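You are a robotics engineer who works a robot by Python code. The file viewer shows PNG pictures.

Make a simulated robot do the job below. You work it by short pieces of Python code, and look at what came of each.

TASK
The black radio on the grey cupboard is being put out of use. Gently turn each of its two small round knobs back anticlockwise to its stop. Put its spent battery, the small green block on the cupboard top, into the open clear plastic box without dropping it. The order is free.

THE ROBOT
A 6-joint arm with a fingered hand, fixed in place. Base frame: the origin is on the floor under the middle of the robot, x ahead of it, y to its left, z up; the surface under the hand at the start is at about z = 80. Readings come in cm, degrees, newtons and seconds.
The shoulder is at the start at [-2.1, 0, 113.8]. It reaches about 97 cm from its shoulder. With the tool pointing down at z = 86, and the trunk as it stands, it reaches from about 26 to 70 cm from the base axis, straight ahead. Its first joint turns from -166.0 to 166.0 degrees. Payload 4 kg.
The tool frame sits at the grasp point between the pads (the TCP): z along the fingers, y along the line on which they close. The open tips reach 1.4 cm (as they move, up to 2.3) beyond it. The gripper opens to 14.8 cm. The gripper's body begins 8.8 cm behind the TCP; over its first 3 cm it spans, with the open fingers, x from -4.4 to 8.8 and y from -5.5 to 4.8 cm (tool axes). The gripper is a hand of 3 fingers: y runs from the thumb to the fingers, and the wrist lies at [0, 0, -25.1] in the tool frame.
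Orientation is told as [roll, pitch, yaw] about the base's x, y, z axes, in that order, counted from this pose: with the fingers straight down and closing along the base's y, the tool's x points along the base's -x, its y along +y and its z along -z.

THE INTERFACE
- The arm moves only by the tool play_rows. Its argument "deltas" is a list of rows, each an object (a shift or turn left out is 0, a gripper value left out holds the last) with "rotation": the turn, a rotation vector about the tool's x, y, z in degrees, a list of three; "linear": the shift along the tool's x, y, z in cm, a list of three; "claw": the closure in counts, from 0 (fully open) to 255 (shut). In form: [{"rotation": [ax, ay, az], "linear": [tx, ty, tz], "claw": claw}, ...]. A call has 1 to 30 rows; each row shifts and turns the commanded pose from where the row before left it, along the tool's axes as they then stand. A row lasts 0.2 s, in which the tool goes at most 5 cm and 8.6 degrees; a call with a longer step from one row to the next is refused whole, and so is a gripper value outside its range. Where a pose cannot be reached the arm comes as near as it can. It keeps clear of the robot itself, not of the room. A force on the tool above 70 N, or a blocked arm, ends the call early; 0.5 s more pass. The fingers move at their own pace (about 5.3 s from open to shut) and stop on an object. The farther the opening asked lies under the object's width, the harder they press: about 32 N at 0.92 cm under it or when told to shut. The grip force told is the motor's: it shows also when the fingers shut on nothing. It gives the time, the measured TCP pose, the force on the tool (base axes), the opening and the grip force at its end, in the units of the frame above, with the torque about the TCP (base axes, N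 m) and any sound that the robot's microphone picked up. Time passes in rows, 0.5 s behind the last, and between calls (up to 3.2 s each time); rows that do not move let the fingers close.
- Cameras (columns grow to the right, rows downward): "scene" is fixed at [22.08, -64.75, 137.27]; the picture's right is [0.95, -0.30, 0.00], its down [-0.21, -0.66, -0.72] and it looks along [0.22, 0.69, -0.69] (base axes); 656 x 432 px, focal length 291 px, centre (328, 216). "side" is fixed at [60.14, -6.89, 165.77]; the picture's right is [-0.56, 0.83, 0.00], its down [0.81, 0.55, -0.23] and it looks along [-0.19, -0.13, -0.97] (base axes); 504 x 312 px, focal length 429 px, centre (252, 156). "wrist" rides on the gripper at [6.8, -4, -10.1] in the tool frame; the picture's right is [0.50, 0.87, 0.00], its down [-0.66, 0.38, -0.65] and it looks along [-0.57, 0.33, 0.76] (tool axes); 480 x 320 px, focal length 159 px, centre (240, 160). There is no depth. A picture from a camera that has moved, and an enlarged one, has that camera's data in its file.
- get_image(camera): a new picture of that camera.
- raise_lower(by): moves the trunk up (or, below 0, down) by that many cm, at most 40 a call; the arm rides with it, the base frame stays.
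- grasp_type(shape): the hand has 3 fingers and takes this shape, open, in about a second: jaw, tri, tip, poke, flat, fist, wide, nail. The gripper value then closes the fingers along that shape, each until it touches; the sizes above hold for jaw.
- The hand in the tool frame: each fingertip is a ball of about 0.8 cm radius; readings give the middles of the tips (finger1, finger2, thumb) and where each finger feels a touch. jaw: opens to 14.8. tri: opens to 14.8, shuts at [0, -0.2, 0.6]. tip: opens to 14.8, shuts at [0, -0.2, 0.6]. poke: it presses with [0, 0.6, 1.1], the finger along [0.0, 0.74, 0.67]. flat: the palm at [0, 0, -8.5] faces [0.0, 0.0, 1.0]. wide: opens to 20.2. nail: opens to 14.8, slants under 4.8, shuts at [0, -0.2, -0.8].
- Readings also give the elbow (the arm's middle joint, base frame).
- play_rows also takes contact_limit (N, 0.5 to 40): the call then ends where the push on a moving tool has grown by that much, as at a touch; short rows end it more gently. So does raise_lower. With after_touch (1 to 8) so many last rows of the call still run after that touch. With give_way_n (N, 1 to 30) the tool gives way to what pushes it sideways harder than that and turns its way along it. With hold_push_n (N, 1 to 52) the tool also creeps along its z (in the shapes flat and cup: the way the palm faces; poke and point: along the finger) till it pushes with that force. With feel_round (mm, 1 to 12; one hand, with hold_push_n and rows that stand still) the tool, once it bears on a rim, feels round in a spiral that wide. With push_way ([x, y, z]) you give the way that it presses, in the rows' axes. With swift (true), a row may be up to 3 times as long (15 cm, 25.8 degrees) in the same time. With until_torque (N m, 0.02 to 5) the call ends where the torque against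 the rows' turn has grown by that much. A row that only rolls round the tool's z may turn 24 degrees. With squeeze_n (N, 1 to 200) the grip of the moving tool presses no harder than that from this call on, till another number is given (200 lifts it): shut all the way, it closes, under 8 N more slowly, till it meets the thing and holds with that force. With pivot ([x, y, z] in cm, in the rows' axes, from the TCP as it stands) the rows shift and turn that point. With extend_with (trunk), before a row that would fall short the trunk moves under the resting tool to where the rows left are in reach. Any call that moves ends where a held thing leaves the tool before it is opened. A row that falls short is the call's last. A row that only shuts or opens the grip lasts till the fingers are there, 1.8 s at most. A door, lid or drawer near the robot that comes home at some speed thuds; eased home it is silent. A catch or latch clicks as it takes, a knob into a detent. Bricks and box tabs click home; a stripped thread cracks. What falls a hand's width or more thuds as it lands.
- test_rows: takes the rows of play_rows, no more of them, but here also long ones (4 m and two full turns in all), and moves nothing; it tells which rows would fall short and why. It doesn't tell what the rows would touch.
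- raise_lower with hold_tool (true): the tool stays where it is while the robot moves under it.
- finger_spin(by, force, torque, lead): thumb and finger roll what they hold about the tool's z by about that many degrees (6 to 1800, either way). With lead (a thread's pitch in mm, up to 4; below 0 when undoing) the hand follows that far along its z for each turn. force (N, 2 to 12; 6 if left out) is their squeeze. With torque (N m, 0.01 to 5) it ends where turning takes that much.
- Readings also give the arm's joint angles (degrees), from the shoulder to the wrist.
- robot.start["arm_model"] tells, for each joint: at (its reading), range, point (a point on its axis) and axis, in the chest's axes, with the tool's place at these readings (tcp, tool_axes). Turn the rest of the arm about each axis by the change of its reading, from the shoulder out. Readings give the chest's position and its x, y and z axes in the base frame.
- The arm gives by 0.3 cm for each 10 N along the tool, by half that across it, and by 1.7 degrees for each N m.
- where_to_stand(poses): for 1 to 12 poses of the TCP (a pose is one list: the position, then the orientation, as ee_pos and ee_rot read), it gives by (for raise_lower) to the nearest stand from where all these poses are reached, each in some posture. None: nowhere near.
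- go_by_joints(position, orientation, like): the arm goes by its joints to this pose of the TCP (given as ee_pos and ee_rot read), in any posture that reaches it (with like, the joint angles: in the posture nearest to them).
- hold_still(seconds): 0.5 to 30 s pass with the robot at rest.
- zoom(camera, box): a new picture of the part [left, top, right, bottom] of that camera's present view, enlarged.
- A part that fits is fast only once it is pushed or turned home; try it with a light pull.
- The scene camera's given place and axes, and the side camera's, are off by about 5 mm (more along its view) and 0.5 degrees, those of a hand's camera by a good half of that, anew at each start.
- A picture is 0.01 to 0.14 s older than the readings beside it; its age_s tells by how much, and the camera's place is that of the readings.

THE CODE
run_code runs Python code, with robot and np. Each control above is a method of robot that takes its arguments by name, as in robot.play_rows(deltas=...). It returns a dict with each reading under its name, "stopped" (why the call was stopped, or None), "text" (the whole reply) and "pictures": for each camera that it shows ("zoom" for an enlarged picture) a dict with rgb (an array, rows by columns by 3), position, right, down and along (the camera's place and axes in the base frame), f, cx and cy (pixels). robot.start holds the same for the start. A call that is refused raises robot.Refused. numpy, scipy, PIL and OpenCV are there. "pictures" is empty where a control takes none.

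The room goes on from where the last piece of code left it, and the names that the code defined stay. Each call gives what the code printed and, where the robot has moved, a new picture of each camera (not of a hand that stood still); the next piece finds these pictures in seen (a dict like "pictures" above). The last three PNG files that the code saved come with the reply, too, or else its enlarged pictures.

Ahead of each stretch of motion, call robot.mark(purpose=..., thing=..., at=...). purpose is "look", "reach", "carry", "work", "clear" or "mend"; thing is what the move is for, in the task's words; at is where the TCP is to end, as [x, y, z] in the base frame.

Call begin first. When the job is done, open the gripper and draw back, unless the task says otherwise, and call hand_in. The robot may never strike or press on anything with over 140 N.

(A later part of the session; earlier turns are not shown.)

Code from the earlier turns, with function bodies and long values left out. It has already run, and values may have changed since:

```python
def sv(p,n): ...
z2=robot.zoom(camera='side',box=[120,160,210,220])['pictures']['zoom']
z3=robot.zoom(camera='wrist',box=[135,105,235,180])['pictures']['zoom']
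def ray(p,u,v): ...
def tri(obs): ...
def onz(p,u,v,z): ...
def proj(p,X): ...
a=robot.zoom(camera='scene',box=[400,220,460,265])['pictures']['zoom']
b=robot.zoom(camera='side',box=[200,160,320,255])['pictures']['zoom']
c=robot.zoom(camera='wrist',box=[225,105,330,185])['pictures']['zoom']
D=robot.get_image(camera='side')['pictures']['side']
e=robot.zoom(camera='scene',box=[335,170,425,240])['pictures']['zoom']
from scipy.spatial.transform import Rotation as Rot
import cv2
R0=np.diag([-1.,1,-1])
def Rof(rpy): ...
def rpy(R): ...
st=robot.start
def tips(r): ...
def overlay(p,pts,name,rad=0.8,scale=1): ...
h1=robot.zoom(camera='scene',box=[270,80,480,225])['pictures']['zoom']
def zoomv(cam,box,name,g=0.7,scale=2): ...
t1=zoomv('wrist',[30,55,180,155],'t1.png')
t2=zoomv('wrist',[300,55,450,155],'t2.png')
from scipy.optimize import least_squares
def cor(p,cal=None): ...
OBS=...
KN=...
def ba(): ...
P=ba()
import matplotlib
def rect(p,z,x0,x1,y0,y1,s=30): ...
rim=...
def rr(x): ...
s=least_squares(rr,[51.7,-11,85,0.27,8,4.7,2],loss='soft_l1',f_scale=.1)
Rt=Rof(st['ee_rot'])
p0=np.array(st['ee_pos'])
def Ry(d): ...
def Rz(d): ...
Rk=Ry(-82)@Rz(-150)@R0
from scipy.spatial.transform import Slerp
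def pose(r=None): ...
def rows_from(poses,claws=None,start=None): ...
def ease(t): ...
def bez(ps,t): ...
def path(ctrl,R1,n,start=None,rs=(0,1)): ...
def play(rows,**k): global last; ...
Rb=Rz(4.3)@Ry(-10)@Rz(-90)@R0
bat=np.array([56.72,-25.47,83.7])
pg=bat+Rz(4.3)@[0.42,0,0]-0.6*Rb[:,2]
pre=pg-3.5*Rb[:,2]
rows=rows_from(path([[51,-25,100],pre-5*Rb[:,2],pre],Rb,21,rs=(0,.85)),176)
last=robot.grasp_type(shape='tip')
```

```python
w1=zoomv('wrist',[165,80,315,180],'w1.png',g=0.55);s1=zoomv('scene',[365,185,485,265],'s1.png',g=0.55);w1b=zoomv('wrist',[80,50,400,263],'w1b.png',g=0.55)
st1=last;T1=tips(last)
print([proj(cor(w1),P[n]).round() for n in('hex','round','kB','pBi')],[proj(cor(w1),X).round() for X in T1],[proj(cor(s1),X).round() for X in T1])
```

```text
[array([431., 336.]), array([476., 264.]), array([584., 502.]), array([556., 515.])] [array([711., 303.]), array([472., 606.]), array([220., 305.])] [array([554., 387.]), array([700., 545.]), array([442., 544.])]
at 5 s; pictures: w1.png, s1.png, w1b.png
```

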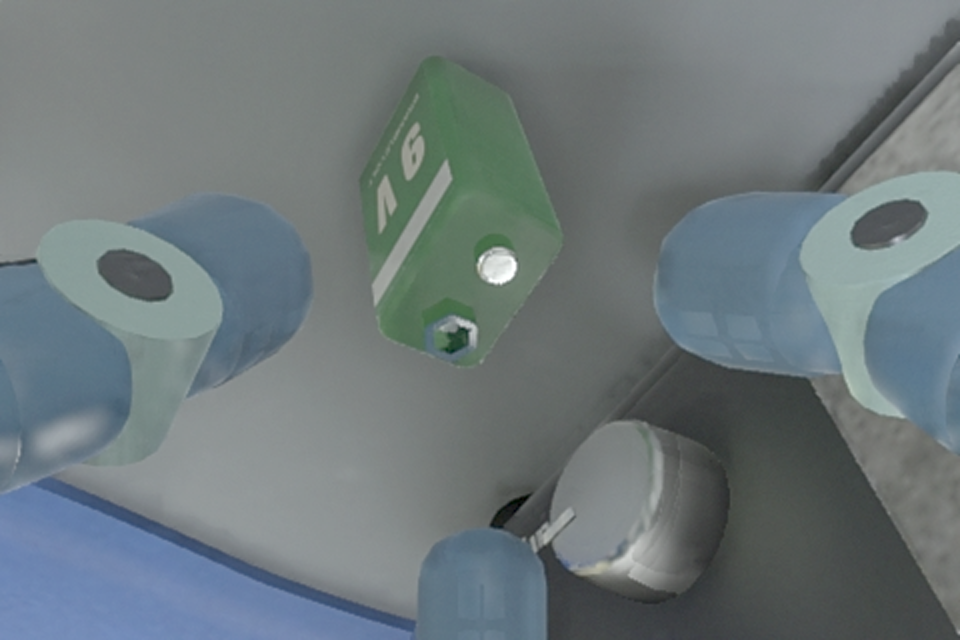

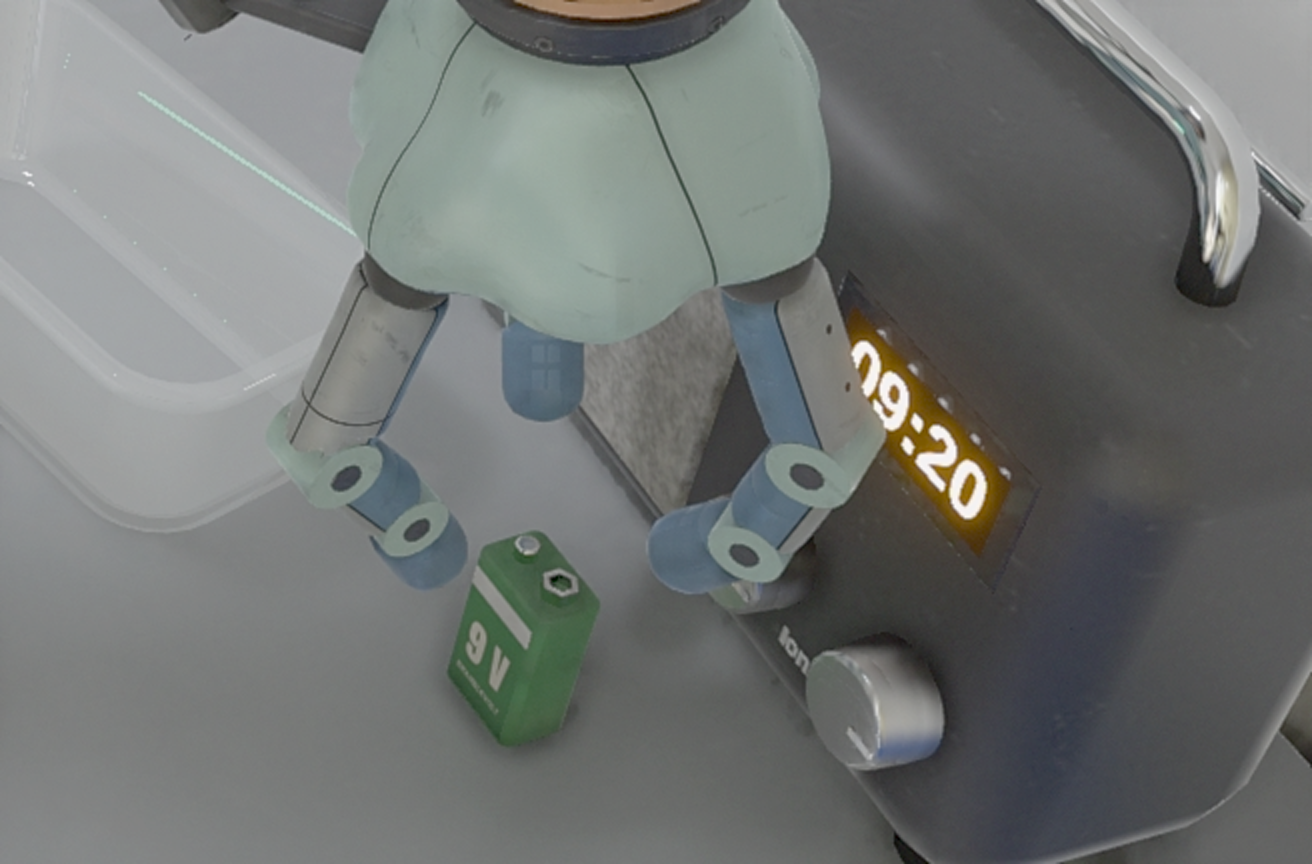

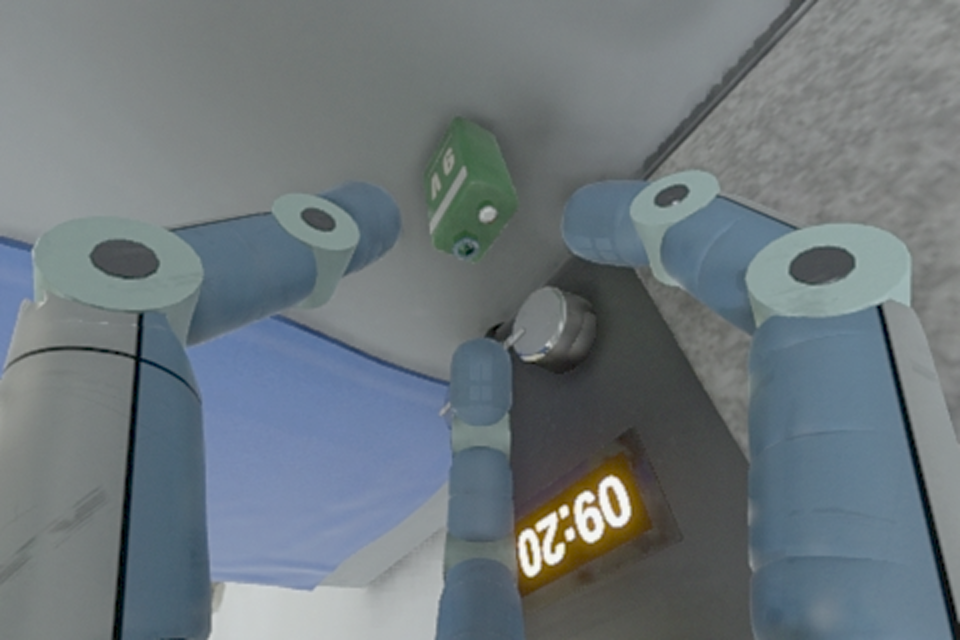

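```python
OBS['hex'].append((w1,452,338));OBS['round'].append((w1,497,266));OBS['pBi'].append((w1,572,511));OBS['kB'].append((w1,602,495))
OBS['g_br'].append((w1b,641,268))
OBS['g_br'].pop()
KN+=[(w1,738,283,T1[0]),(w1,482,595,T1[1]),(w1,228,281,T1[2]),(s1,543,381,T1[0]),(s1,691,548,T1[1]),(s1,424,545,T1[2])]
P=ba()
p0,Rt=pose()
# finger joints from wrist camera using plane of disc
def disc(p,u,v,ang,off,r=None):
    p0,Rt=pose(r);o,d=ray(cor(p),u,v);o=Rt.T@(o-p0);d=Rt.T@d
    er=np.array([np.cos(np.radians(ang)),np.sin(np.radians(ang)),0]);n=np.cross([0,0,1],er)
    X=o+d*(off-o@n)/(d@n);return round(X@er,2),round(X[2],2)
print('thumb',disc(w1b,125,258,-90,.93),disc(w1b,318,219,-90,.85),'f1',disc(w1b,821,264,30,-.93),disc(w1b,671,195,30,-.85))
print('bat top',[onz(cor(w1),*q,P['hex'][2]-.28).tolist() for q in [(462,188),(567,236),(474,372),(376,330)]])
```

```text
scene [-0.17  0.16 -0.68  0.03  0.29 -0.32]
side [-0.08 -0.16  0.14  0.02 -0.29 -0.22]
wrist [ 0.05  0.07  1.33 -0.23 -0.07 -0.08]
hex [ 56.99 -26.17  84.68]
round [ 56.9  -24.91  84.67]
g_tr [ 61.68 -23.91  93.65]
g_br [ 61.88 -23.86  82.75]
g_bl [ 61.74 -10.92  83.12]
g_tl [ 61.56 -11.16  93.74]
d1 [ 61.79 -26.77  92.39]
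d2 [ 61.82 -32.16  92.45]
d3 [ 61.83 -32.2   90.29]
d4 [ 61.77 -26.78  90.28]
pAi [ 60.25 -32.32  85.4 ]
pBi [ 60.22 -27.66  85.44]
pAo [ 60.23 -33.05  85.46]
pBo [ 60.25 -28.38  85.43]
kA [ 60.34 -31.86  85.54]
kB [ 60.37 -27.14  85.51]
hbase [ 66.21 -30.89  95.47]
corner [32.    9.58 79.47]
cback [73.28  9.01 80.56]
rms 0.63 known [ 0.1 -0.1 -1.8  0.1 -0.6  0.3  0.   0.2  0.2 -0.8  1.5 -1.6  0.9 -1.9
  1.  -0.3 -1.9  1.1 -0.3  0.3  0.2  1.5  0.6  1.5 -0.2 -0.6  2.1 -0.4]
thumb (np.float64(5.81), np.float64(-4.01)) (np.float64(4.0), np.float64(-1.13)) f1 (np.float64(5.63), np.float64(-4.04)) (np.float64(4.64), np.float64(-0.82))
bat top [[55.99, -24.33, 84.4], [57.62, -24.19, 84.4], [57.82, -26.7, 84.4], [56.15, -26.75, 84.4]]
at 5 s; pictures: none, as the robot has not moved
```

```python
Rb=Rz(0.5)@Ry(-10)@Rz(-90)@R0
bat=np.array([56.92,-25.5,83.6])
pg=bat+np.array([0.36,0.02,0])-0.6*Rb[:,2]
robot.mark(purpose='reach',thing='spent battery',at=pg.tolist())
play(rows_from(path([pg],Rb,8,rs=(0,.6)),182),contact_limit=4)
w2=zoomv('wrist',[150,90,330,210],'w2.png',g=0.55);s2=zoomv('scene',[380,205,470,265],'s2.png',g=0.55)
```

```text
clock: 7.6
ee_pos: [57.08, -25.32, 84.26]
ee_rot: [9.7, 0.3, -89.6]
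contact_force: [-0.5, -0.4, 0.2]
wrist_torque: [-0.01, -0.02, 0.0]
gripper_width: 4.11
grasp_force: 0.0
shape: tip
fingertips: [[2.53, 1.38, 0.61], [-2.51, 1.31, 0.56], [0.04, -2.87, 0.54]]
joint angles: [24.9, 51.1, 0.0, 78.0, 12.2, 36.4, -34.1]
elbow: [28.72, -13.33, 130.6]
joints allow a turn about the tool's z of: [200.0, -140.0]
trunk travel left (down, up): [-28.6, 3.1]
chest position: [-5.0, -0.07, 114.12]
chest axes: [[0.9929, 0.0, -0.1192], [0.0, 1.0, 0.0], [0.1192, 0.0, 0.9929]]
at 8 s; pictures: scene, wrist, side, w2.png, s2.png
```

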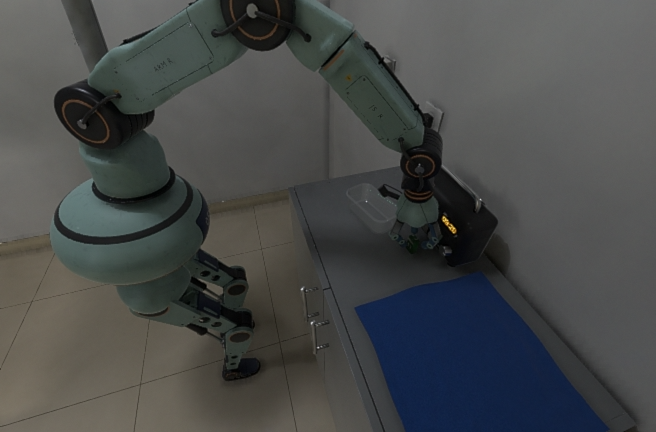

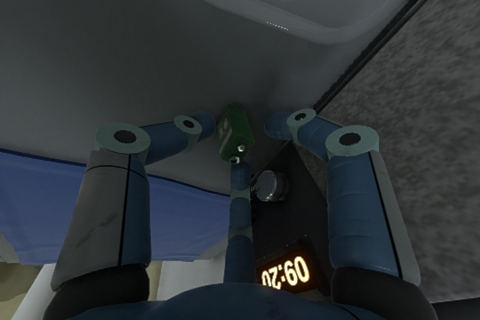

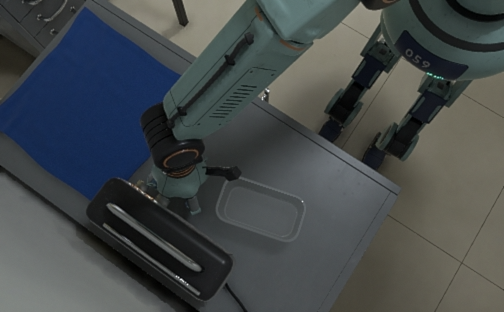

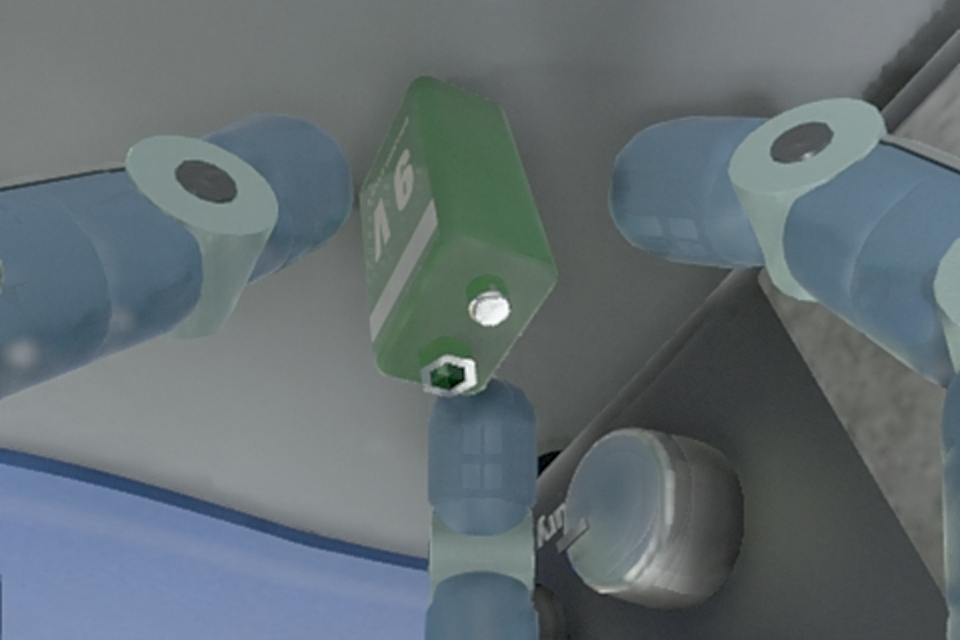

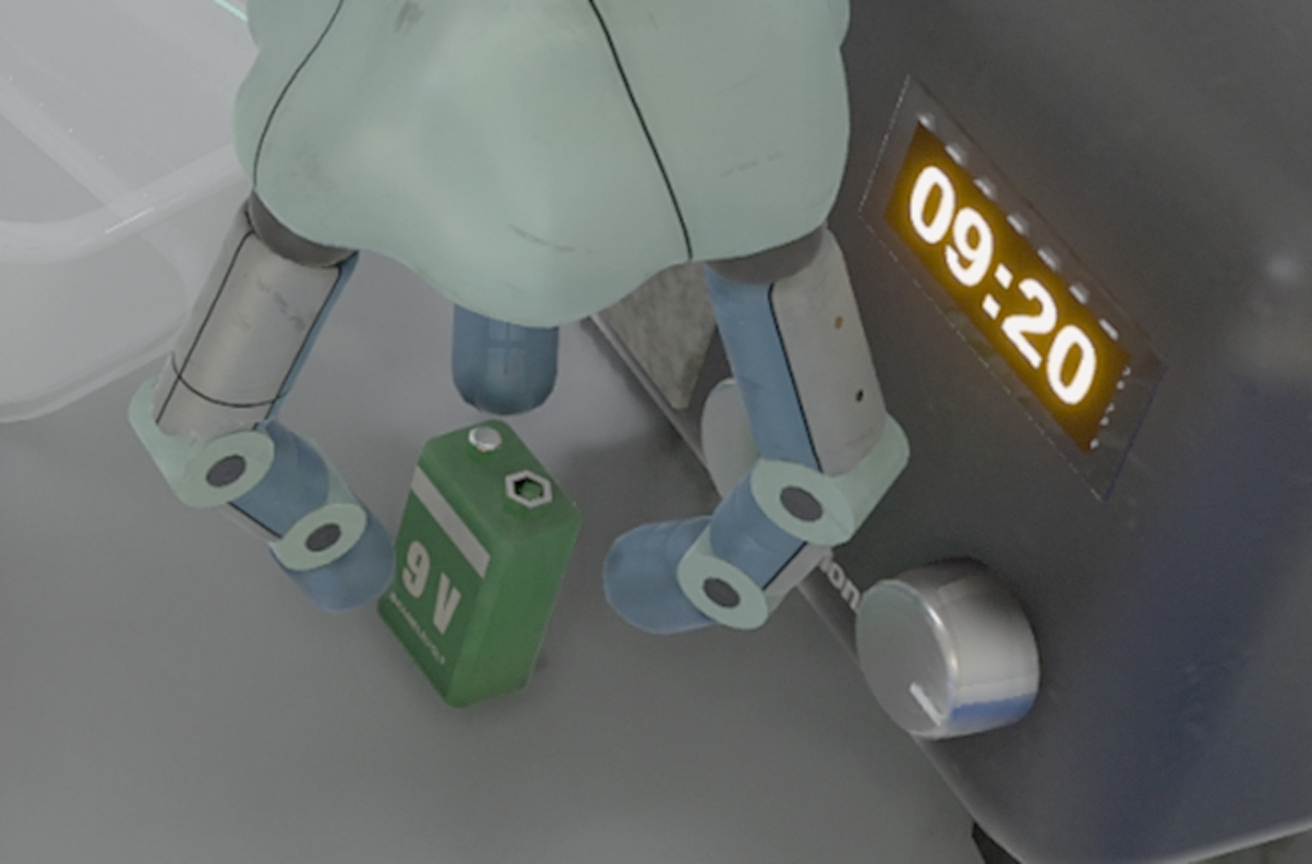

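```python
cb=(onz(cor(w2),449,374,84.68)+onz(cor(w2),489,308,84.68))/2
print(cb)
p0,Rt=pose();dl=np.clip(np.array([cb[0]+0.27-p0[0],cb[1]+0.03-p0[1],0]),-.2,.2);print(dl)
rows=[{'linear':(Rt.T@dl).tolist(),'claw':190}]+[{'claw':255}]*3
play(rows,squeeze_n=7)
w3=zoomv('wrist',[150,90,330,210],'w3.png',g=0.55);s3=zoomv('scene',[380,205,470,265],'s3.png',g=0.55)
```

```text
[ 56.905 -25.375  84.68 ]
[ 0.095 -0.025  0.   ]
clock: 9.3
ee_pos: [57.21, -25.39, 84.25]
ee_rot: [9.7, 0.3, -89.6]
contact_force: [0.0, 0.6, -0.7]
mean force: [0.29, 0.06, 0.02]
wrist_torque: [-0.06, -0.01, -0.03]
gripper_width: 2.4
grasp_force: 5.1
shape: tip
fingertips: [[1.57, 0.93, 0.52], [-1.65, 1.04, 0.58], [0.0, -1.92, 0.56]]
touch: [[1.24, 0.38, 0.48], [-1.26, 0.52, 0.48], [-0.05, -1.31, 0.75]]
joint angles: [24.8, 51.2, 0.0, 77.7, 12.2, 36.6, -34.1]
elbow: [28.6, -13.32, 131.04]
joints allow a turn about the tool's z of: [200.0, -140.0]
trunk travel left (down, up): [-28.6, 3.1]
chest position: [-4.99, -0.07, 114.12]
chest axes: [[0.9929, 0.0, -0.1193], [0.0, 1.0, 0.0], [0.1193, 0.0, 0.9929]]
at 9 s; pictures: scene, wrist, side, w3.png, s3.png
```

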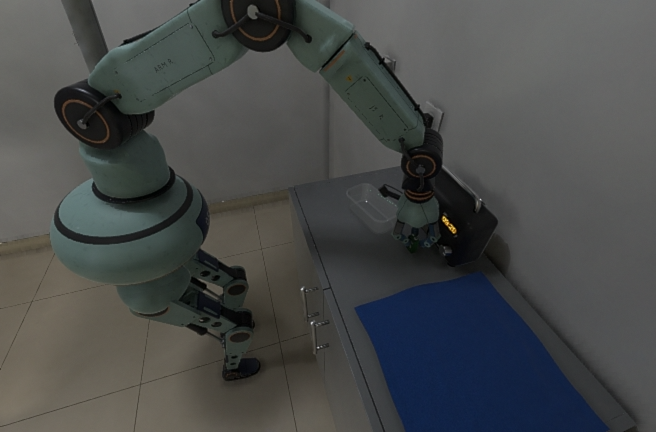

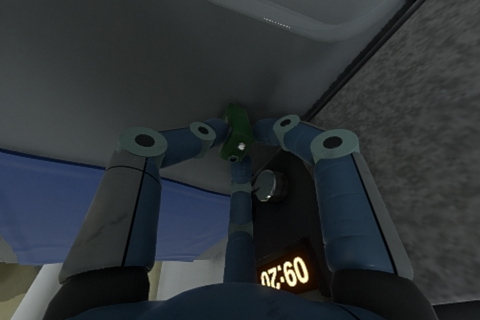

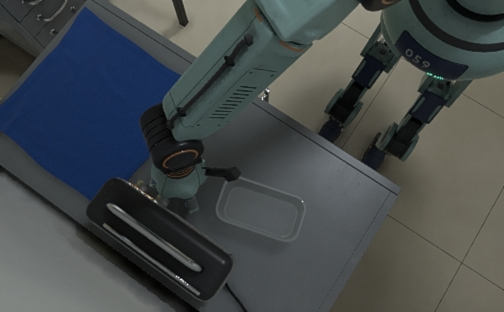

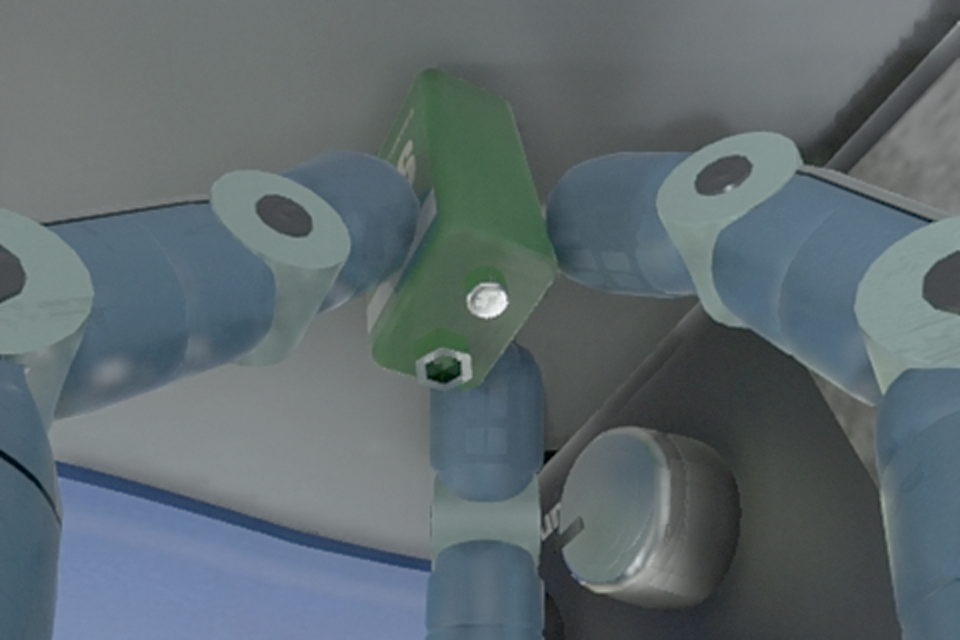

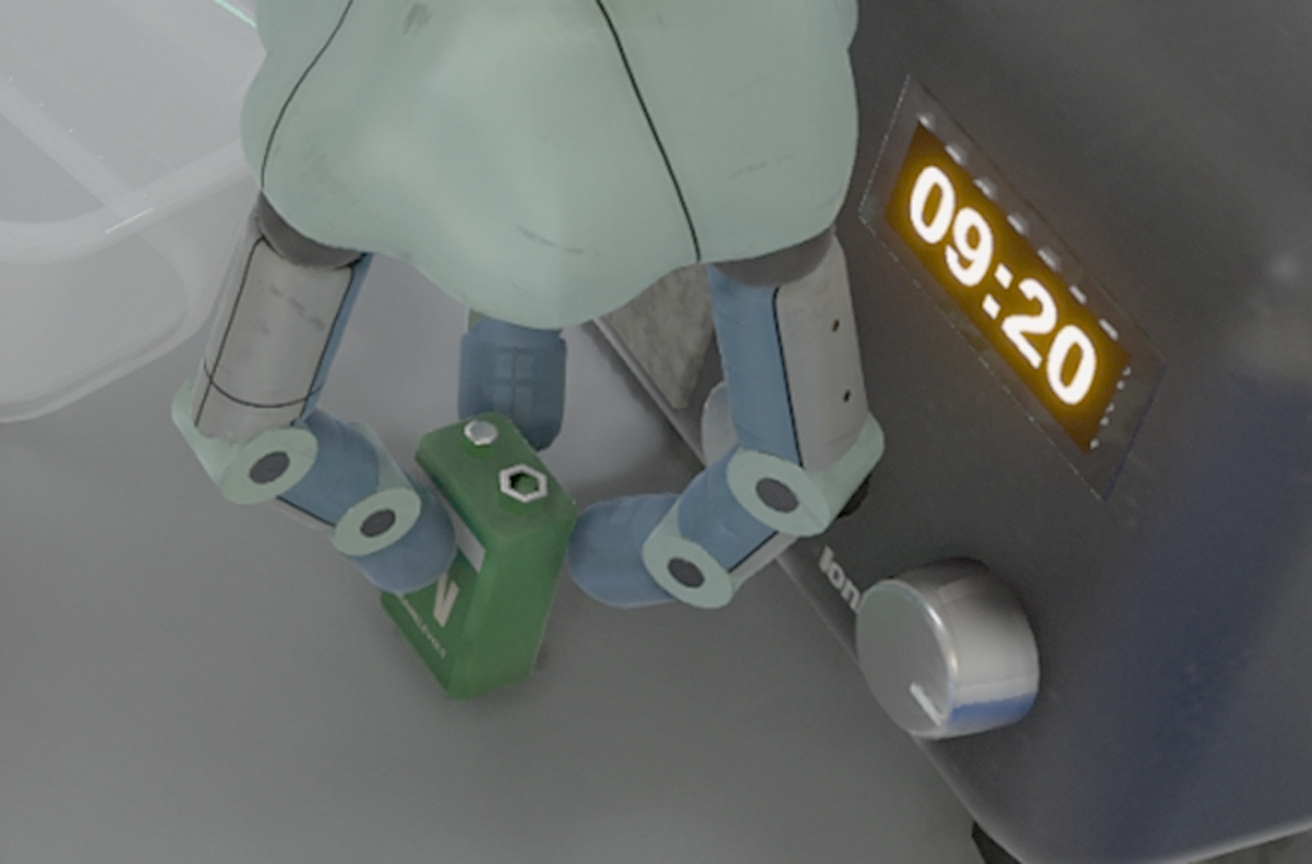

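```python
s=least_squares(rr,[51.7,-11,85,0.27,8,4.7,2],loss='soft_l1',f_scale=.1);print(s.x.round(2),np.degrees(s.x[3]))
bx=s.x.copy();byaw=np.degrees(bx[3])
Rp=Rz(byaw)@Ry(-7.5)@Rz(-90)@R0
pp=np.array([bx[0],bx[1],84.4])+Rz(byaw)@[0.85,-0.3,0]
p0,_=pose()
robot.mark(purpose='carry',thing='spent battery',at=pp.tolist())
ps=path([p0+[-1.3,0,9.5],p0+[-2,2,11],pp+[0,0,11],pp+[0,0,5.5]],Rp,17,rs=(.2,.9))
print(np.round([q for q,_ in ps],1))
play(rows_from(ps))
w4=zoomv('wrist',[90,30,390,230],'w4.png',g=0.55);s4=zoomv('scene',[325,160,445,240],'s4.png',g=0.55);d4=zoomv('side',[190,150,330,260],'d4.png',g=0.55)
```

```text
[ 51.99 -11.03  85.65   0.27   8.14   4.64   2.92] 15.482314452044301
[[ 57.2 -25.4  84.6]
 [ 57.  -25.4  85.6]
 [ 56.8 -25.3  87.1]
 [ 56.5 -25.1  88.7]
 [ 56.2 -24.6  90.3]
 [ 55.9 -23.8  91.7]
 [ 55.4 -22.7  92.9]
 [ 55.  -21.1  93.6]
 [ 54.6 -19.2  94. ]
 [ 54.1 -17.2  94.1]
 [ 53.7 -15.2  93.7]
 [ 53.4 -13.5  93.1]
 [ 53.1 -12.3  92.4]
 [ 53.  -11.5  91.5]
 [ 52.9 -11.2  90.7]
 [ 52.9 -11.1  90.1]
 [ 52.9 -11.1  89.9]]
clock: 13.2
ee_pos: [52.87, -11.28, 89.83]
ee_rot: [7.8, -0.1, -75.0]
contact_force: [0.0, -0.4, -0.2]
wrist_torque: [0.01, 0.02, -0.03]
gripper_width: 2.34
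grasp_force: 6.5
shape: tip
fingertips: [[1.57, 0.93, 0.52], [-1.63, 0.99, 0.51], [0.0, -1.92, 0.56]]
touch: [[1.29, 0.38, 0.5], [-1.41, 0.53, 0.54], [0.02, -1.39, 0.69]]
joint angles: [13.2, 35.7, 0.0, 98.0, 9.6, 33.1, -35.8]
elbow: [25.41, -5.83, 138.73]
joints allow a turn about the tool's z of: [200.0, -130.0]
trunk travel left (down, up): [-28.6, 3.1]
chest position: [-4.99, -0.07, 114.12]
chest axes: [[0.9929, 0.0, -0.1193], [0.0, 1.0, 0.0], [0.1193, 0.0, 0.9929]]
at 13 s; pictures: scene, wrist, side, w4.png, s4.png, d4.png
```

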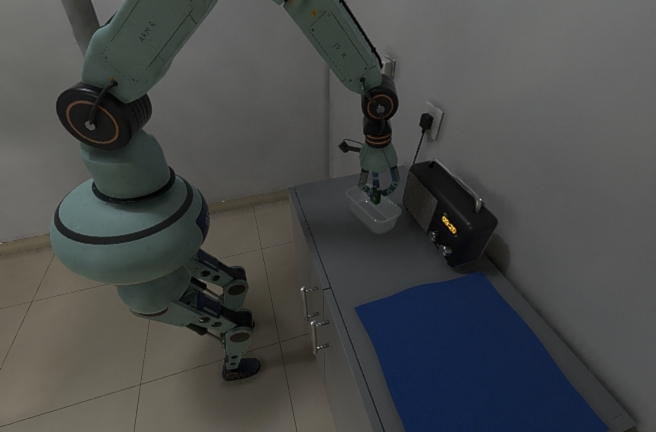

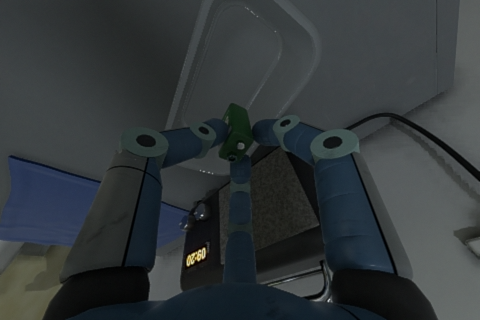

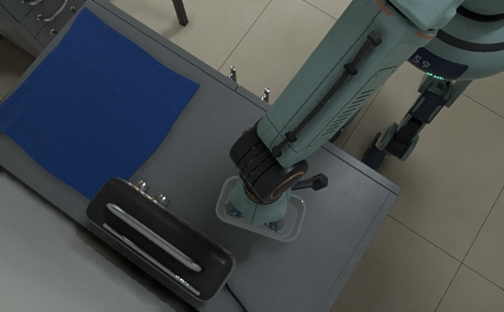

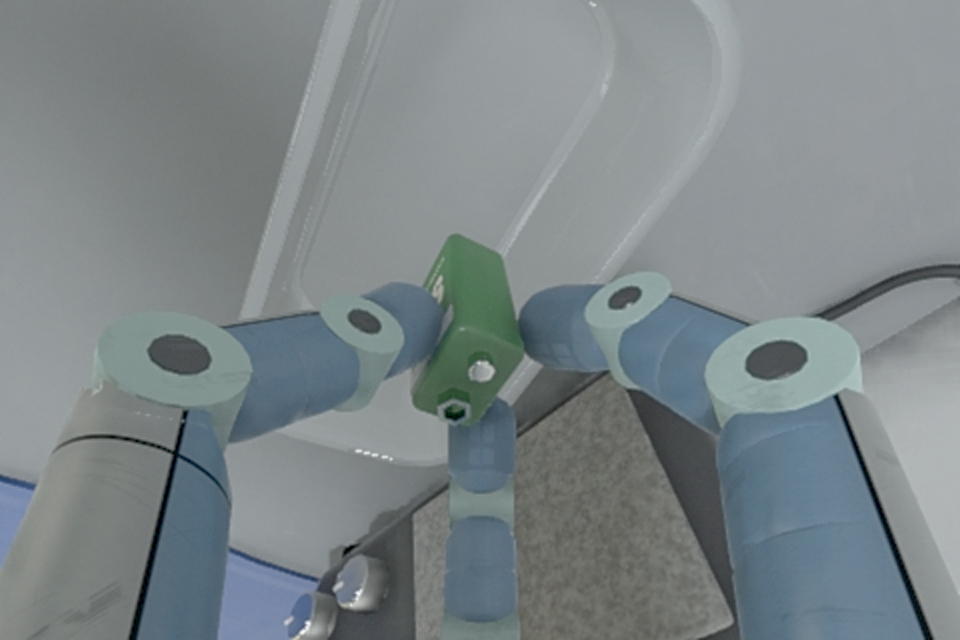

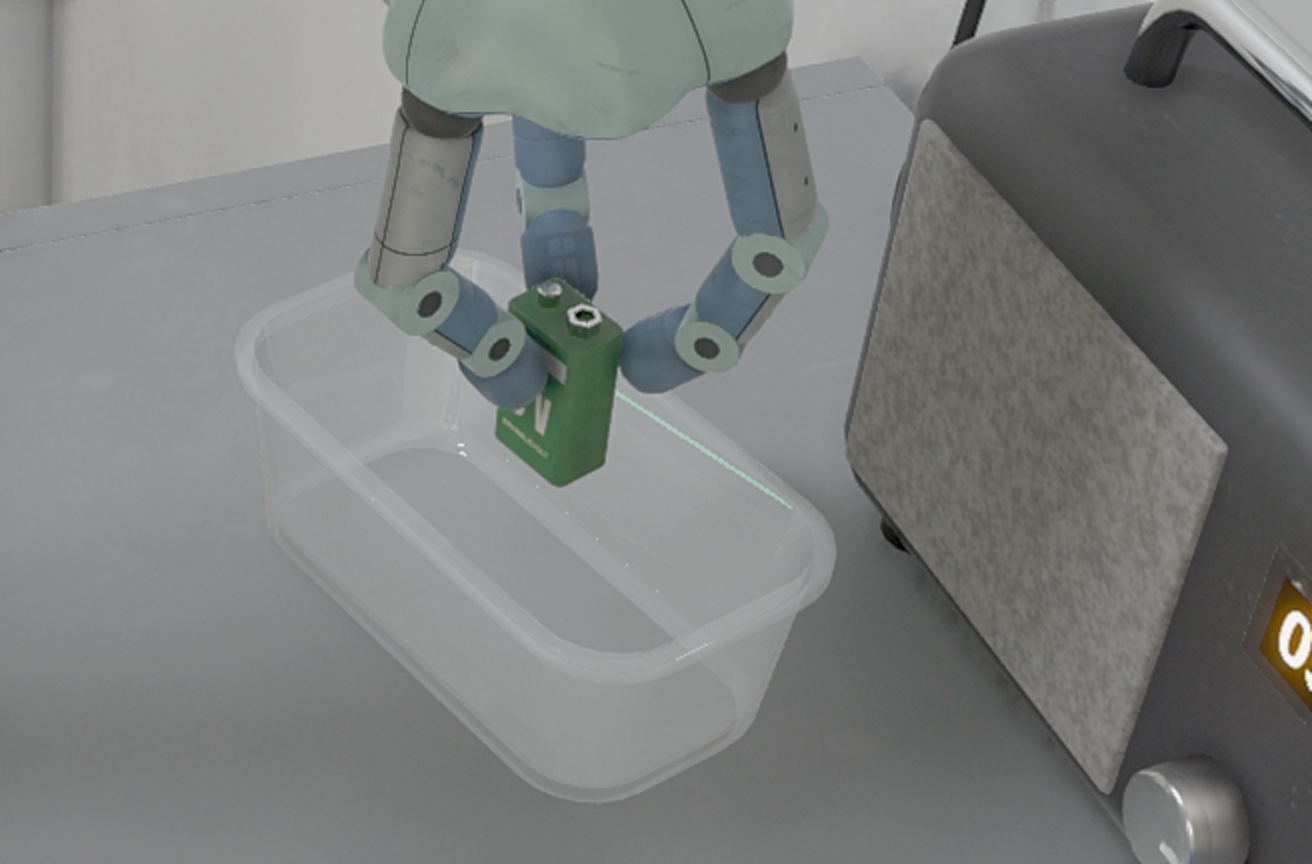

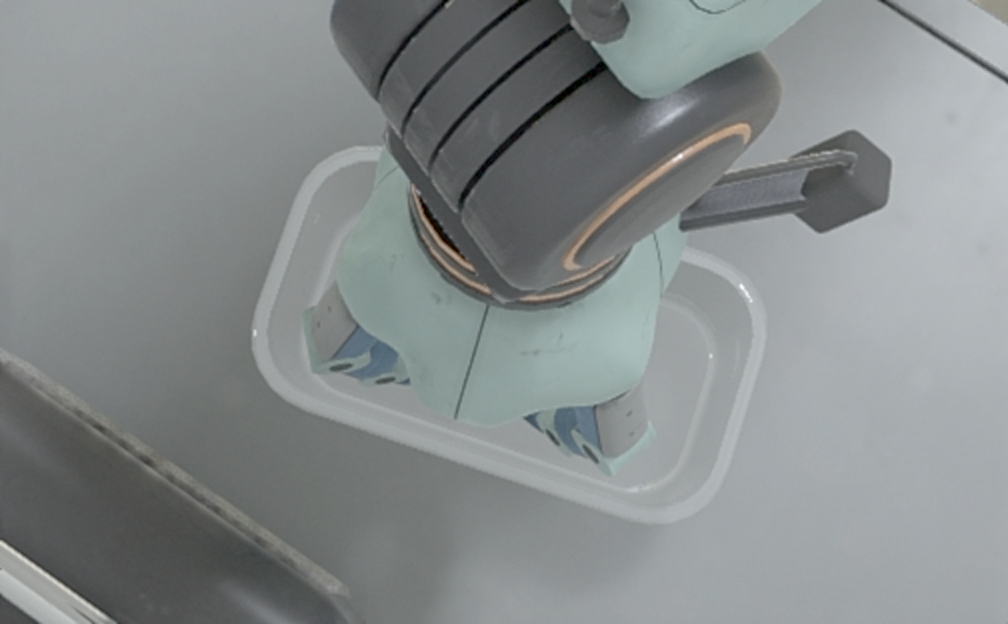

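```python
Rbx=Rz(byaw)
for z in (85.4,85.65,85.9):
    print(z,[(Rbx.T@(onz(cor(w4),*q,z)-np.r_[bx[:2],0]))[:2].round(2).tolist() for q in [(289,150),(312,150),(246,305),(266,305),(650,213),(668,222),(600,275)]])
print('thumb',disc(w4,179,354,-90,.93),disc(w4,364,321,-90,.85),'f1',disc(w4,776,359,30,-.93),disc(w4,624,297,30,-.85))
print(Rbx.T@(pose()[0]-np.r_[bx[:2],0]))
print(tri([(cor(w4),454,410),(cor(s4),584,316)]),tri([(cor(w4),482,370),(cor(s4),549,290)]))
```

```text
85.4 [[-4.39, 0.91], [-3.93, 1.15], [-4.34, -3.65], [-3.86, -3.42], [4.46, 3.76], [5.11, 3.81], [4.41, 1.66]]
85.65 [[-4.38, 1.01], [-3.93, 1.24], [-4.33, -3.48], [-3.85, -3.25], [4.31, 3.8], [4.94, 3.84], [4.25, 1.74]]
85.9 [[-4.37, 1.1], [-3.93, 1.33], [-4.32, -3.29], [-3.85, -3.07], [4.14, 3.84], [4.76, 3.88], [4.09, 1.82]]
thumb (np.float64(5.0), np.float64(-3.58)) (np.float64(2.87), np.float64(-0.8)) f1 (np.float64(5.09), np.float64(-3.76)) (np.float64(3.71), np.float64(-0.64))
[ 0.78661095 -0.47349644 89.83      ]
(array([ 52.67, -11.84,  90.25]), [0.02, 0.02]) (array([ 52.32, -10.62,  90.23]), [0.05, 0.05])
at 13 s; pictures: none, as the robot has not moved
```

```python
Rp=Rz(byaw)@Ry(-7.0)@Rz(-90)@R0
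pp=np.array([bx[0],bx[1],84.15])+Rbx@[1.28,-0.3,0]
robot.mark(purpose='carry',thing='spent battery',at=pp.tolist())
p0,_=pose()
zs=[89.2,88.2,87.2,86.3,85.6,85.1,84.8,84.6,84.45,84.3,84.15]
ps=[(np.r_[p0[:2]+(pp-p0)[:2]*min(1,(i+1)/3),z],Rp) for i,z in enumerate(zs)]
play(rows_from(ps),contact_limit=2.0)
w5=zoomv('wrist',[90,30,390,230],'w5.png',g=0.55);s5=zoomv('scene',[325,160,445,240],'s5.png',g=0.55)
```

```text
clock: 16.6
ee_pos: [53.3, -10.71, 84.58]
ee_rot: [7.1, -0.1, -74.4]
contact_force: [0.4, -0.6, 0.0]
wrist_torque: [0.01, 0.03, -0.01]
gripper_width: 2.42
grasp_force: 7.2
shape: tip
fingertips: [[1.57, 0.93, 0.52], [-1.74, 0.93, 0.5], [0.0, -1.92, 0.56]]
touch: [[1.29, 0.35, 0.39], [-1.44, 0.46, 0.51], [-0.02, -1.31, 0.64]]
joint angles: [12.4, 42.2, 0.0, 96.1, 9.6, 28.9, -35.9]
elbow: [27.97, -6.05, 135.04]
joints allow a turn about the tool's z of: [210.0, -130.0]
trunk travel left (down, up): [-28.6, 3.1]
chest position: [-5.0, -0.07, 114.12]
chest axes: [[0.9929, 0.0, -0.1192], [0.0, 1.0, 0.0], [0.1192, 0.0, 0.9929]]
stopped in row 11: the force on the tool changed by as much as was asked; the commanded pose now lies on the row's line, as far along as the tool got
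at 17 s; pictures: scene, wrist, side, w5.png, s5.png
```

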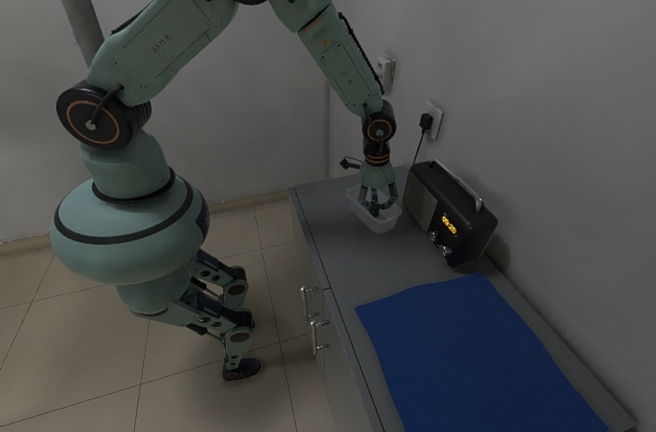

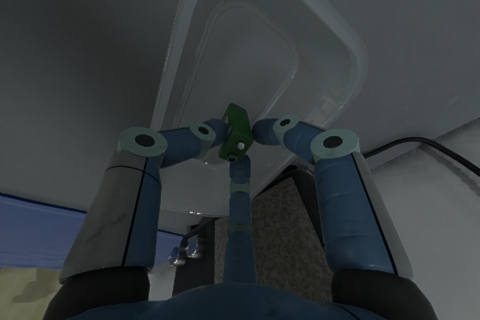

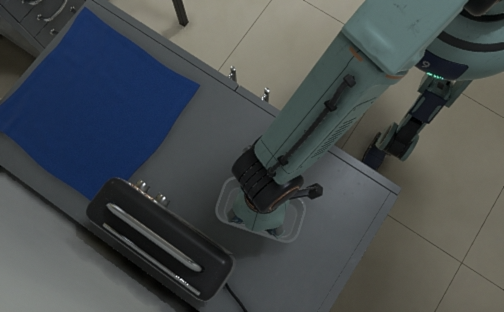

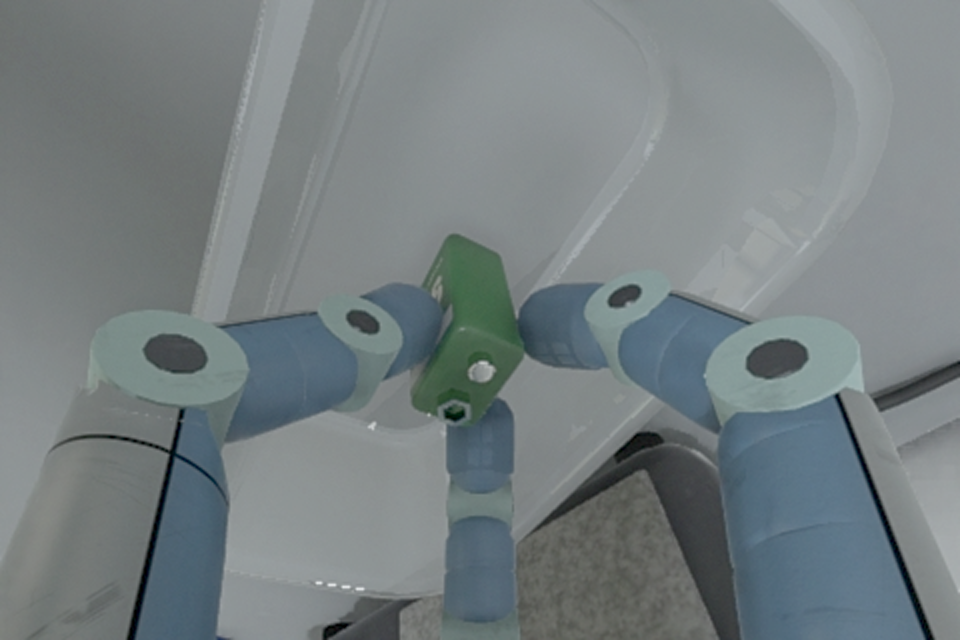

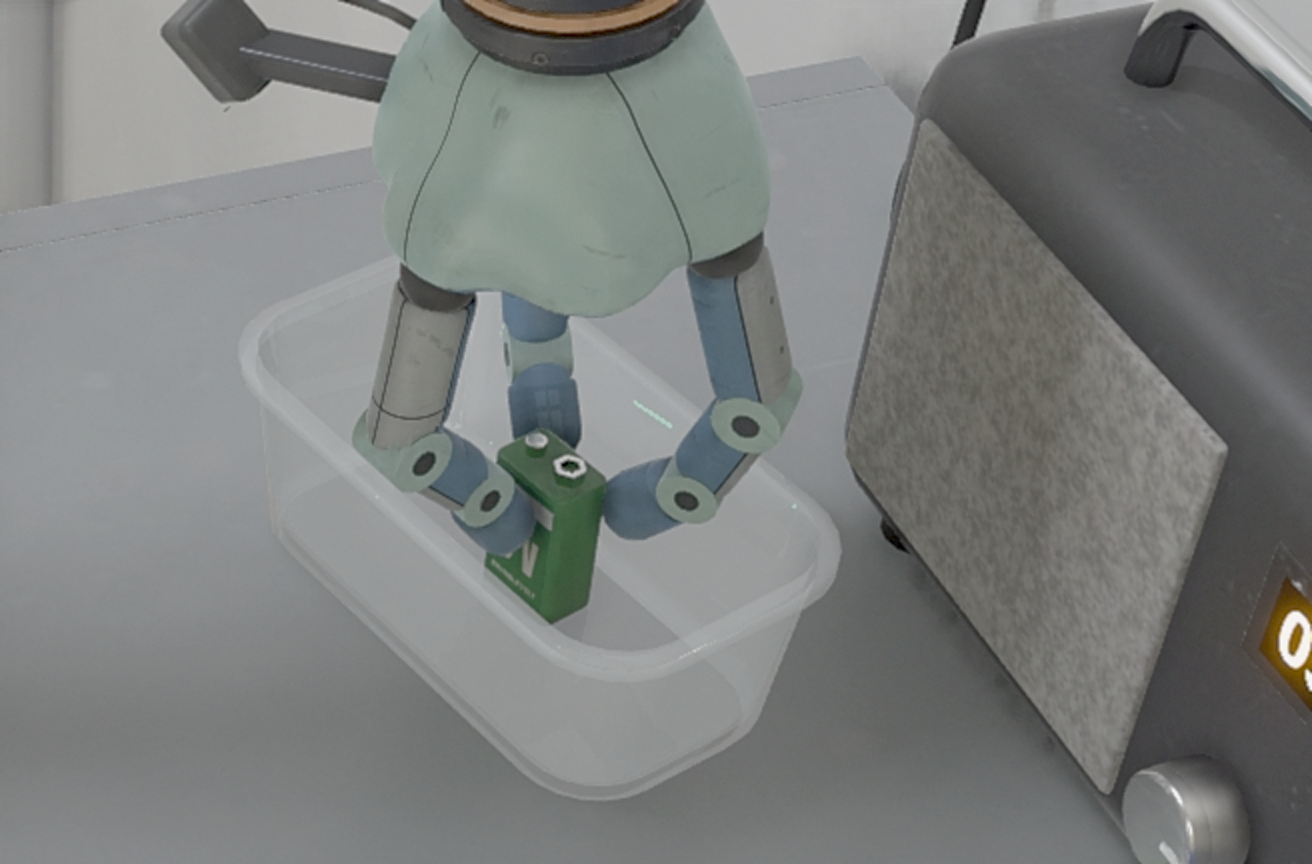

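```python
def hand_spheres(rt):
    S_=[]
    for ang,th in ((-90,1),(30,0),(150,0)):
        er=np.array([np.cos(np.radians(ang)),np.sin(np.radians(ang)),0])
        J=[(3.7,-8.5),(5.05+.6*(rt-1.9),-3.8),((2.87 if th else 3.71)+.85*(rt-1.9),-.8),(rt,.6)]
        for (ra,za),(rb_,zb),rad in zip(J,J[1:],(1.15,1.05,.82)):
            for t in np.linspace(0,1,4): S_.append((er*(ra+(rb_-ra)*t)+[0,0,za+(zb-za)*t],rad))
    for ang in range(0,360,30): S_.append((np.array([3.3*np.cos(np.radians(ang)),3.3*np.sin(np.radians(ang)),-10]),1.6))
    S_+=[(np.array([7.2,-4.2,-10.6]),2.),(np.array([0,0,-15.]),3.8),(np.array([0,0,-20.]),3.8),(np.array([0,0,-25.1]),5.3)]
    return np.array([s_[0] for s_ in S_]),np.array([s_[1] for s_ in S_])
def sdbox(X,c,h,R=np.eye(3)):
    q=np.abs((X-c)@R)-h;return np.linalg.norm(np.maximum(q,0),axis=1)+np.minimum(q.max(1),0)
def clear(ps,rt):
    C,r=hand_spheres(rt);out=[]
    for p,R in ps:
        X=p+C@R.T
        out.append([*p,(X[:,2]-r).min()-79.85,(sdbox(X,[bx[0],bx[1],82.7],[4.65,8.15,3],Rbx)-r).min(),(sdbox(X,[66.2,-23,87.7],[4.5,13,7.9])-r).min()])
    return np.round(out,1)
AM=st['arm_model'];Cp=np.array(last['chest position']);Ca=np.array(last['chest axes']).T
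def fk(q):
    R=np.eye(3);t=np.zeros(3)
    for i in range(7):
        if i==2: continue
        Ri=Rot.from_rotvec(np.array(AM['axis'][i])*np.radians(q[i]-AM['at'][i])).as_matrix();pt=np.array(AM['point'][i])
        t=t+R@(pt-Ri@pt);R=R@Ri
    return Cp+Ca@(R@AM['tcp']+t),Ca@R@np.array(AM['tool_axes']).T
def ik(p,R,q0):
    def rs(q):
        a_,B=fk(q);return np.r_[a_-p,Rot.from_matrix(B@R.T).as_rotvec()*30,q[2]]
    return least_squares(rs,q0).x
Rk=Rz(0.4)@Ry(-87)@Rz(-150)@R0
kB=np.array([60.33,-27.14,85.5]);kA=np.array([60.33,-31.86,85.5])
preB=kB-3.3*Rk[:,2]
p0,Rt=pose()
rel=[(p0,Rt),(p0+[-.08,0,0.25],Rt),(p0+[-.15,0,0.9],Rt)]
def path2(ctrl,R1,n,start,rs):
    p,R=start;sl=Slerp([0,1],Rot.from_matrix([R,R1]));o=[]
    for i in range(1,n+1):
        t=i/n;u=ease(t)+0.55*t*(1-t)**2
        o.append((bez([p]+list(ctrl),u),sl(ease(np.clip((t-rs[0])/(rs[1]-rs[0]),0,1))).as_matrix()))
    return o
go=path2([p0+[-.5,0,12],[53,-19,97],[54,-27.1,92],preB],Rk,26,rel[-1],(.08,.95))
print(clear(go,2.9))
q=np.array(last['joint angles'])
for p_,R_ in go[::3]+go[-1:]: q=ik(p_,R_,q);print(q.round())
rows=rows_from(rel+go,[203,197,191]+[186]*26)
print(max(np.linalg.norm(r['rotation']) for r in rows),robot.test_rows(deltas=rows)['text'])
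```

```text
[[ 53.1 -10.7  86.5   4.9  -1.    3.9]
 [ 53.1 -10.8  87.7   6.    0.2   3.9]
 [ 53.1 -11.1  88.9   7.2   1.4   4. ]
 [ 53.  -11.4  90.    8.3   2.5   4.1]
 [ 53.  -11.9  91.2   9.4   3.5   4.4]
 [ 53.  -12.6  92.2  10.3   4.4   4.7]
 [ 53.  -13.4  93.   11.    5.1   5. ]
 [ 53.1 -14.4  93.7  11.5   5.6   5.2]
 [ 53.1 -15.5  94.1  11.7   5.9   5.4]
 [ 53.2 -16.8  94.3  11.8   6.    5.6]
 [ 53.4 -18.   94.3  11.7   5.8   5.8]
 [ 53.5 -19.3  94.1  11.4   5.5   5.7]
 [ 53.7 -20.6  93.8  10.9   5.1   5.5]
 [ 53.9 -21.9  93.2  10.4   4.6   5.3]
 [ 54.2 -23.   92.5   9.7   4.1   5.1]
 [ 54.5 -24.   91.8   8.8   3.4   4.9]
 [ 54.8 -24.9  90.9   7.8   2.5   4.6]
 [ 55.1 -25.6  90.1   6.7   1.8   4.4]
 [ 55.5 -26.2  89.2   5.7   1.4   4.2]
 [ 55.8 -26.6  88.4   4.8   1.5   4. ]
 [ 56.1 -26.8  87.6   4.    1.6   3.8]
 [ 56.4 -27.   87.    3.2   1.7   3.6]
 [ 56.7 -27.1  86.4   2.4   1.8   3.4]
 [ 56.9 -27.2  86.    1.8   1.8   3.3]
 [ 57.  -27.2  85.8   1.5   1.8   3.1]
 [ 57.  -27.2  85.7   1.5   1.8   3.1]]
[ 12.  40.   0.  97.   9.  31. -36.]
[ 14.  35.   0.  98.  12.  33. -38.]
[ 19.  31.   0. 102.  29.  31. -51.]
[ 27.  31.   0. 107.  62.  31. -78.]
[  35.   35.    0.  111.   95.   41. -104.]
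[  40.   45.    0.  111.  116.   57. -115.]
[  40.   56.   -0.  109.  130.   72. -117.]
[  38.   64.   -0.  105.  139.   83. -115.]
[  36.   67.   -0.  102.  143.   86. -114.]
[  36.   68.    0.  102.  143.   86. -114.]
6.919346400535172 every row is in reach
fingertips at the last pose, as now bent (base frame): [[57.7, -27.2, 87.4], [57.6, -28.9, 84.5], [57.6, -25.6, 84.6]]
at 17 s; pictures: scene, wrist, side
```

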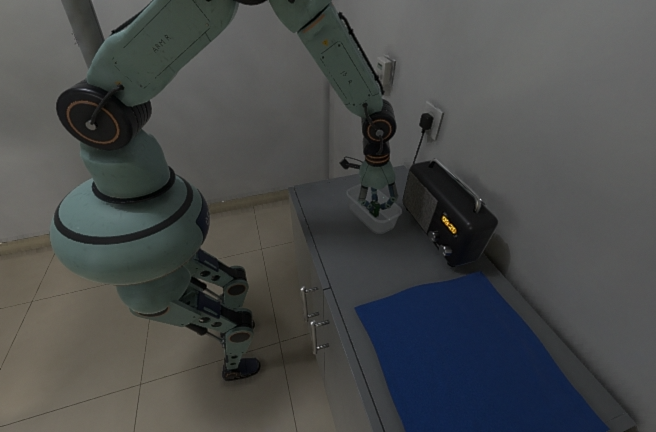

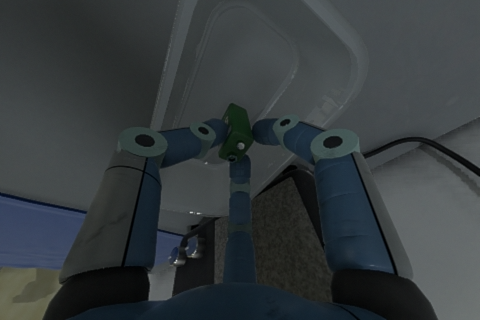

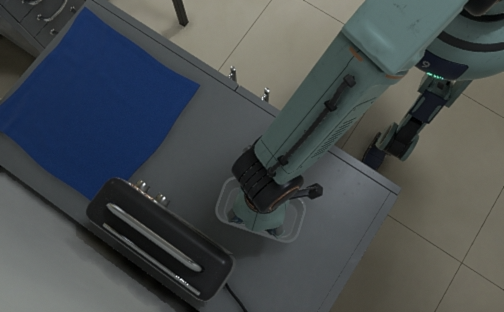

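```python
up=p0+[-.2,0,4.6]
robot.mark(purpose='clear',thing='spent battery',at=up.tolist())
rel=[(p0+d,Rt) for d in ([0,0,0],[-.08,0,.2],[-.15,0,.7],[-.2,0,1.5],[-.2,0,2.6],[-.2,0,3.7],[-.2,0,4.6])]
play(rows_from(rel,[203,198,196,192,186,186,186]))
if not last['stopped'] and not last.get('touch'):
    robot.mark(purpose='reach',thing="radio's left knob",at=(kB-0.15*Rk[:,2]).tolist())
    go=path([up+[-.3,-.5,6],[53,-20,96],[54,-27.1,92],preB],Rk,23,rs=(0,.96))
    cl=clear(go,2.9);print(cl[:,3:].min(0))
    play(rows_from(go,186))
w6=zoomv('wrist',[150,70,330,190],'w6.png',g=0.55);s6=zoomv('scene',[320,175,485,285],'s6.png',g=0.55);d6=zoomv('side',[110,130,230,220],'d6.png',g=0.55)
```

```text
clock: 18.8
ee_pos: [53.06, -10.84, 89.18]
ee_rot: [7.2, -0.2, -74.5]
contact_force: [-0.4, -0.2, 0.1]
wrist_torque: [-0.01, 0.02, 0.03]
gripper_width: 3.95
grasp_force: 0.1
shape: tip
fingertips: [[2.37, 1.41, 0.58], [-2.47, 1.42, 0.6], [-0.02, -2.8, 0.62]]
joint angles: [12.6, 36.8, 0.0, 97.1, 8.5, 33.3, -34.9]
elbow: [25.61, -5.36, 138.38]
joints allow a turn about the tool's z of: [200.0, -130.0]
trunk travel left (down, up): [-28.6, 3.1]
chest position: [-5.01, -0.07, 114.12]
chest axes: [[0.9929, 0.0, -0.1191], [0.0, 1.0, 0.0], [0.1191, 0.0, 0.9929]]
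[1.5 1.3 3.1]
clock: 23.7
ee_pos: [57.1, -27.09, 85.47]
ee_rot: [83.5, 60.0, -95.1]
contact_force: [0.3, -0.4, 0.2]
wrist_torque: [-0.01, -0.01, -0.05]
gripper_width: 3.95
grasp_force: 0.0
shape: tip
fingertips: [[2.37, 1.41, 0.58], [-2.47, 1.42, 0.6], [-0.02, -2.8, 0.62]]
joint angles: [36.4, 67.7, 0.0, 101.8, 143.0, 85.2, -113.5]
elbow: [28.2, -21.41, 121.07]
joints allow a turn about the tool's z of: [280.0, -50.0]
trunk travel left (down, up): [-28.6, 3.1]
chest position: [-5.0, -0.07, 114.12]
chest axes: [[0.9929, 0.0, -0.1192], [0.0, 1.0, 0.0], [0.1192, 0.0, 0.9929]]
at 24 s; pictures: scene, wrist, side, w6.png, s6.png, d6.png
```

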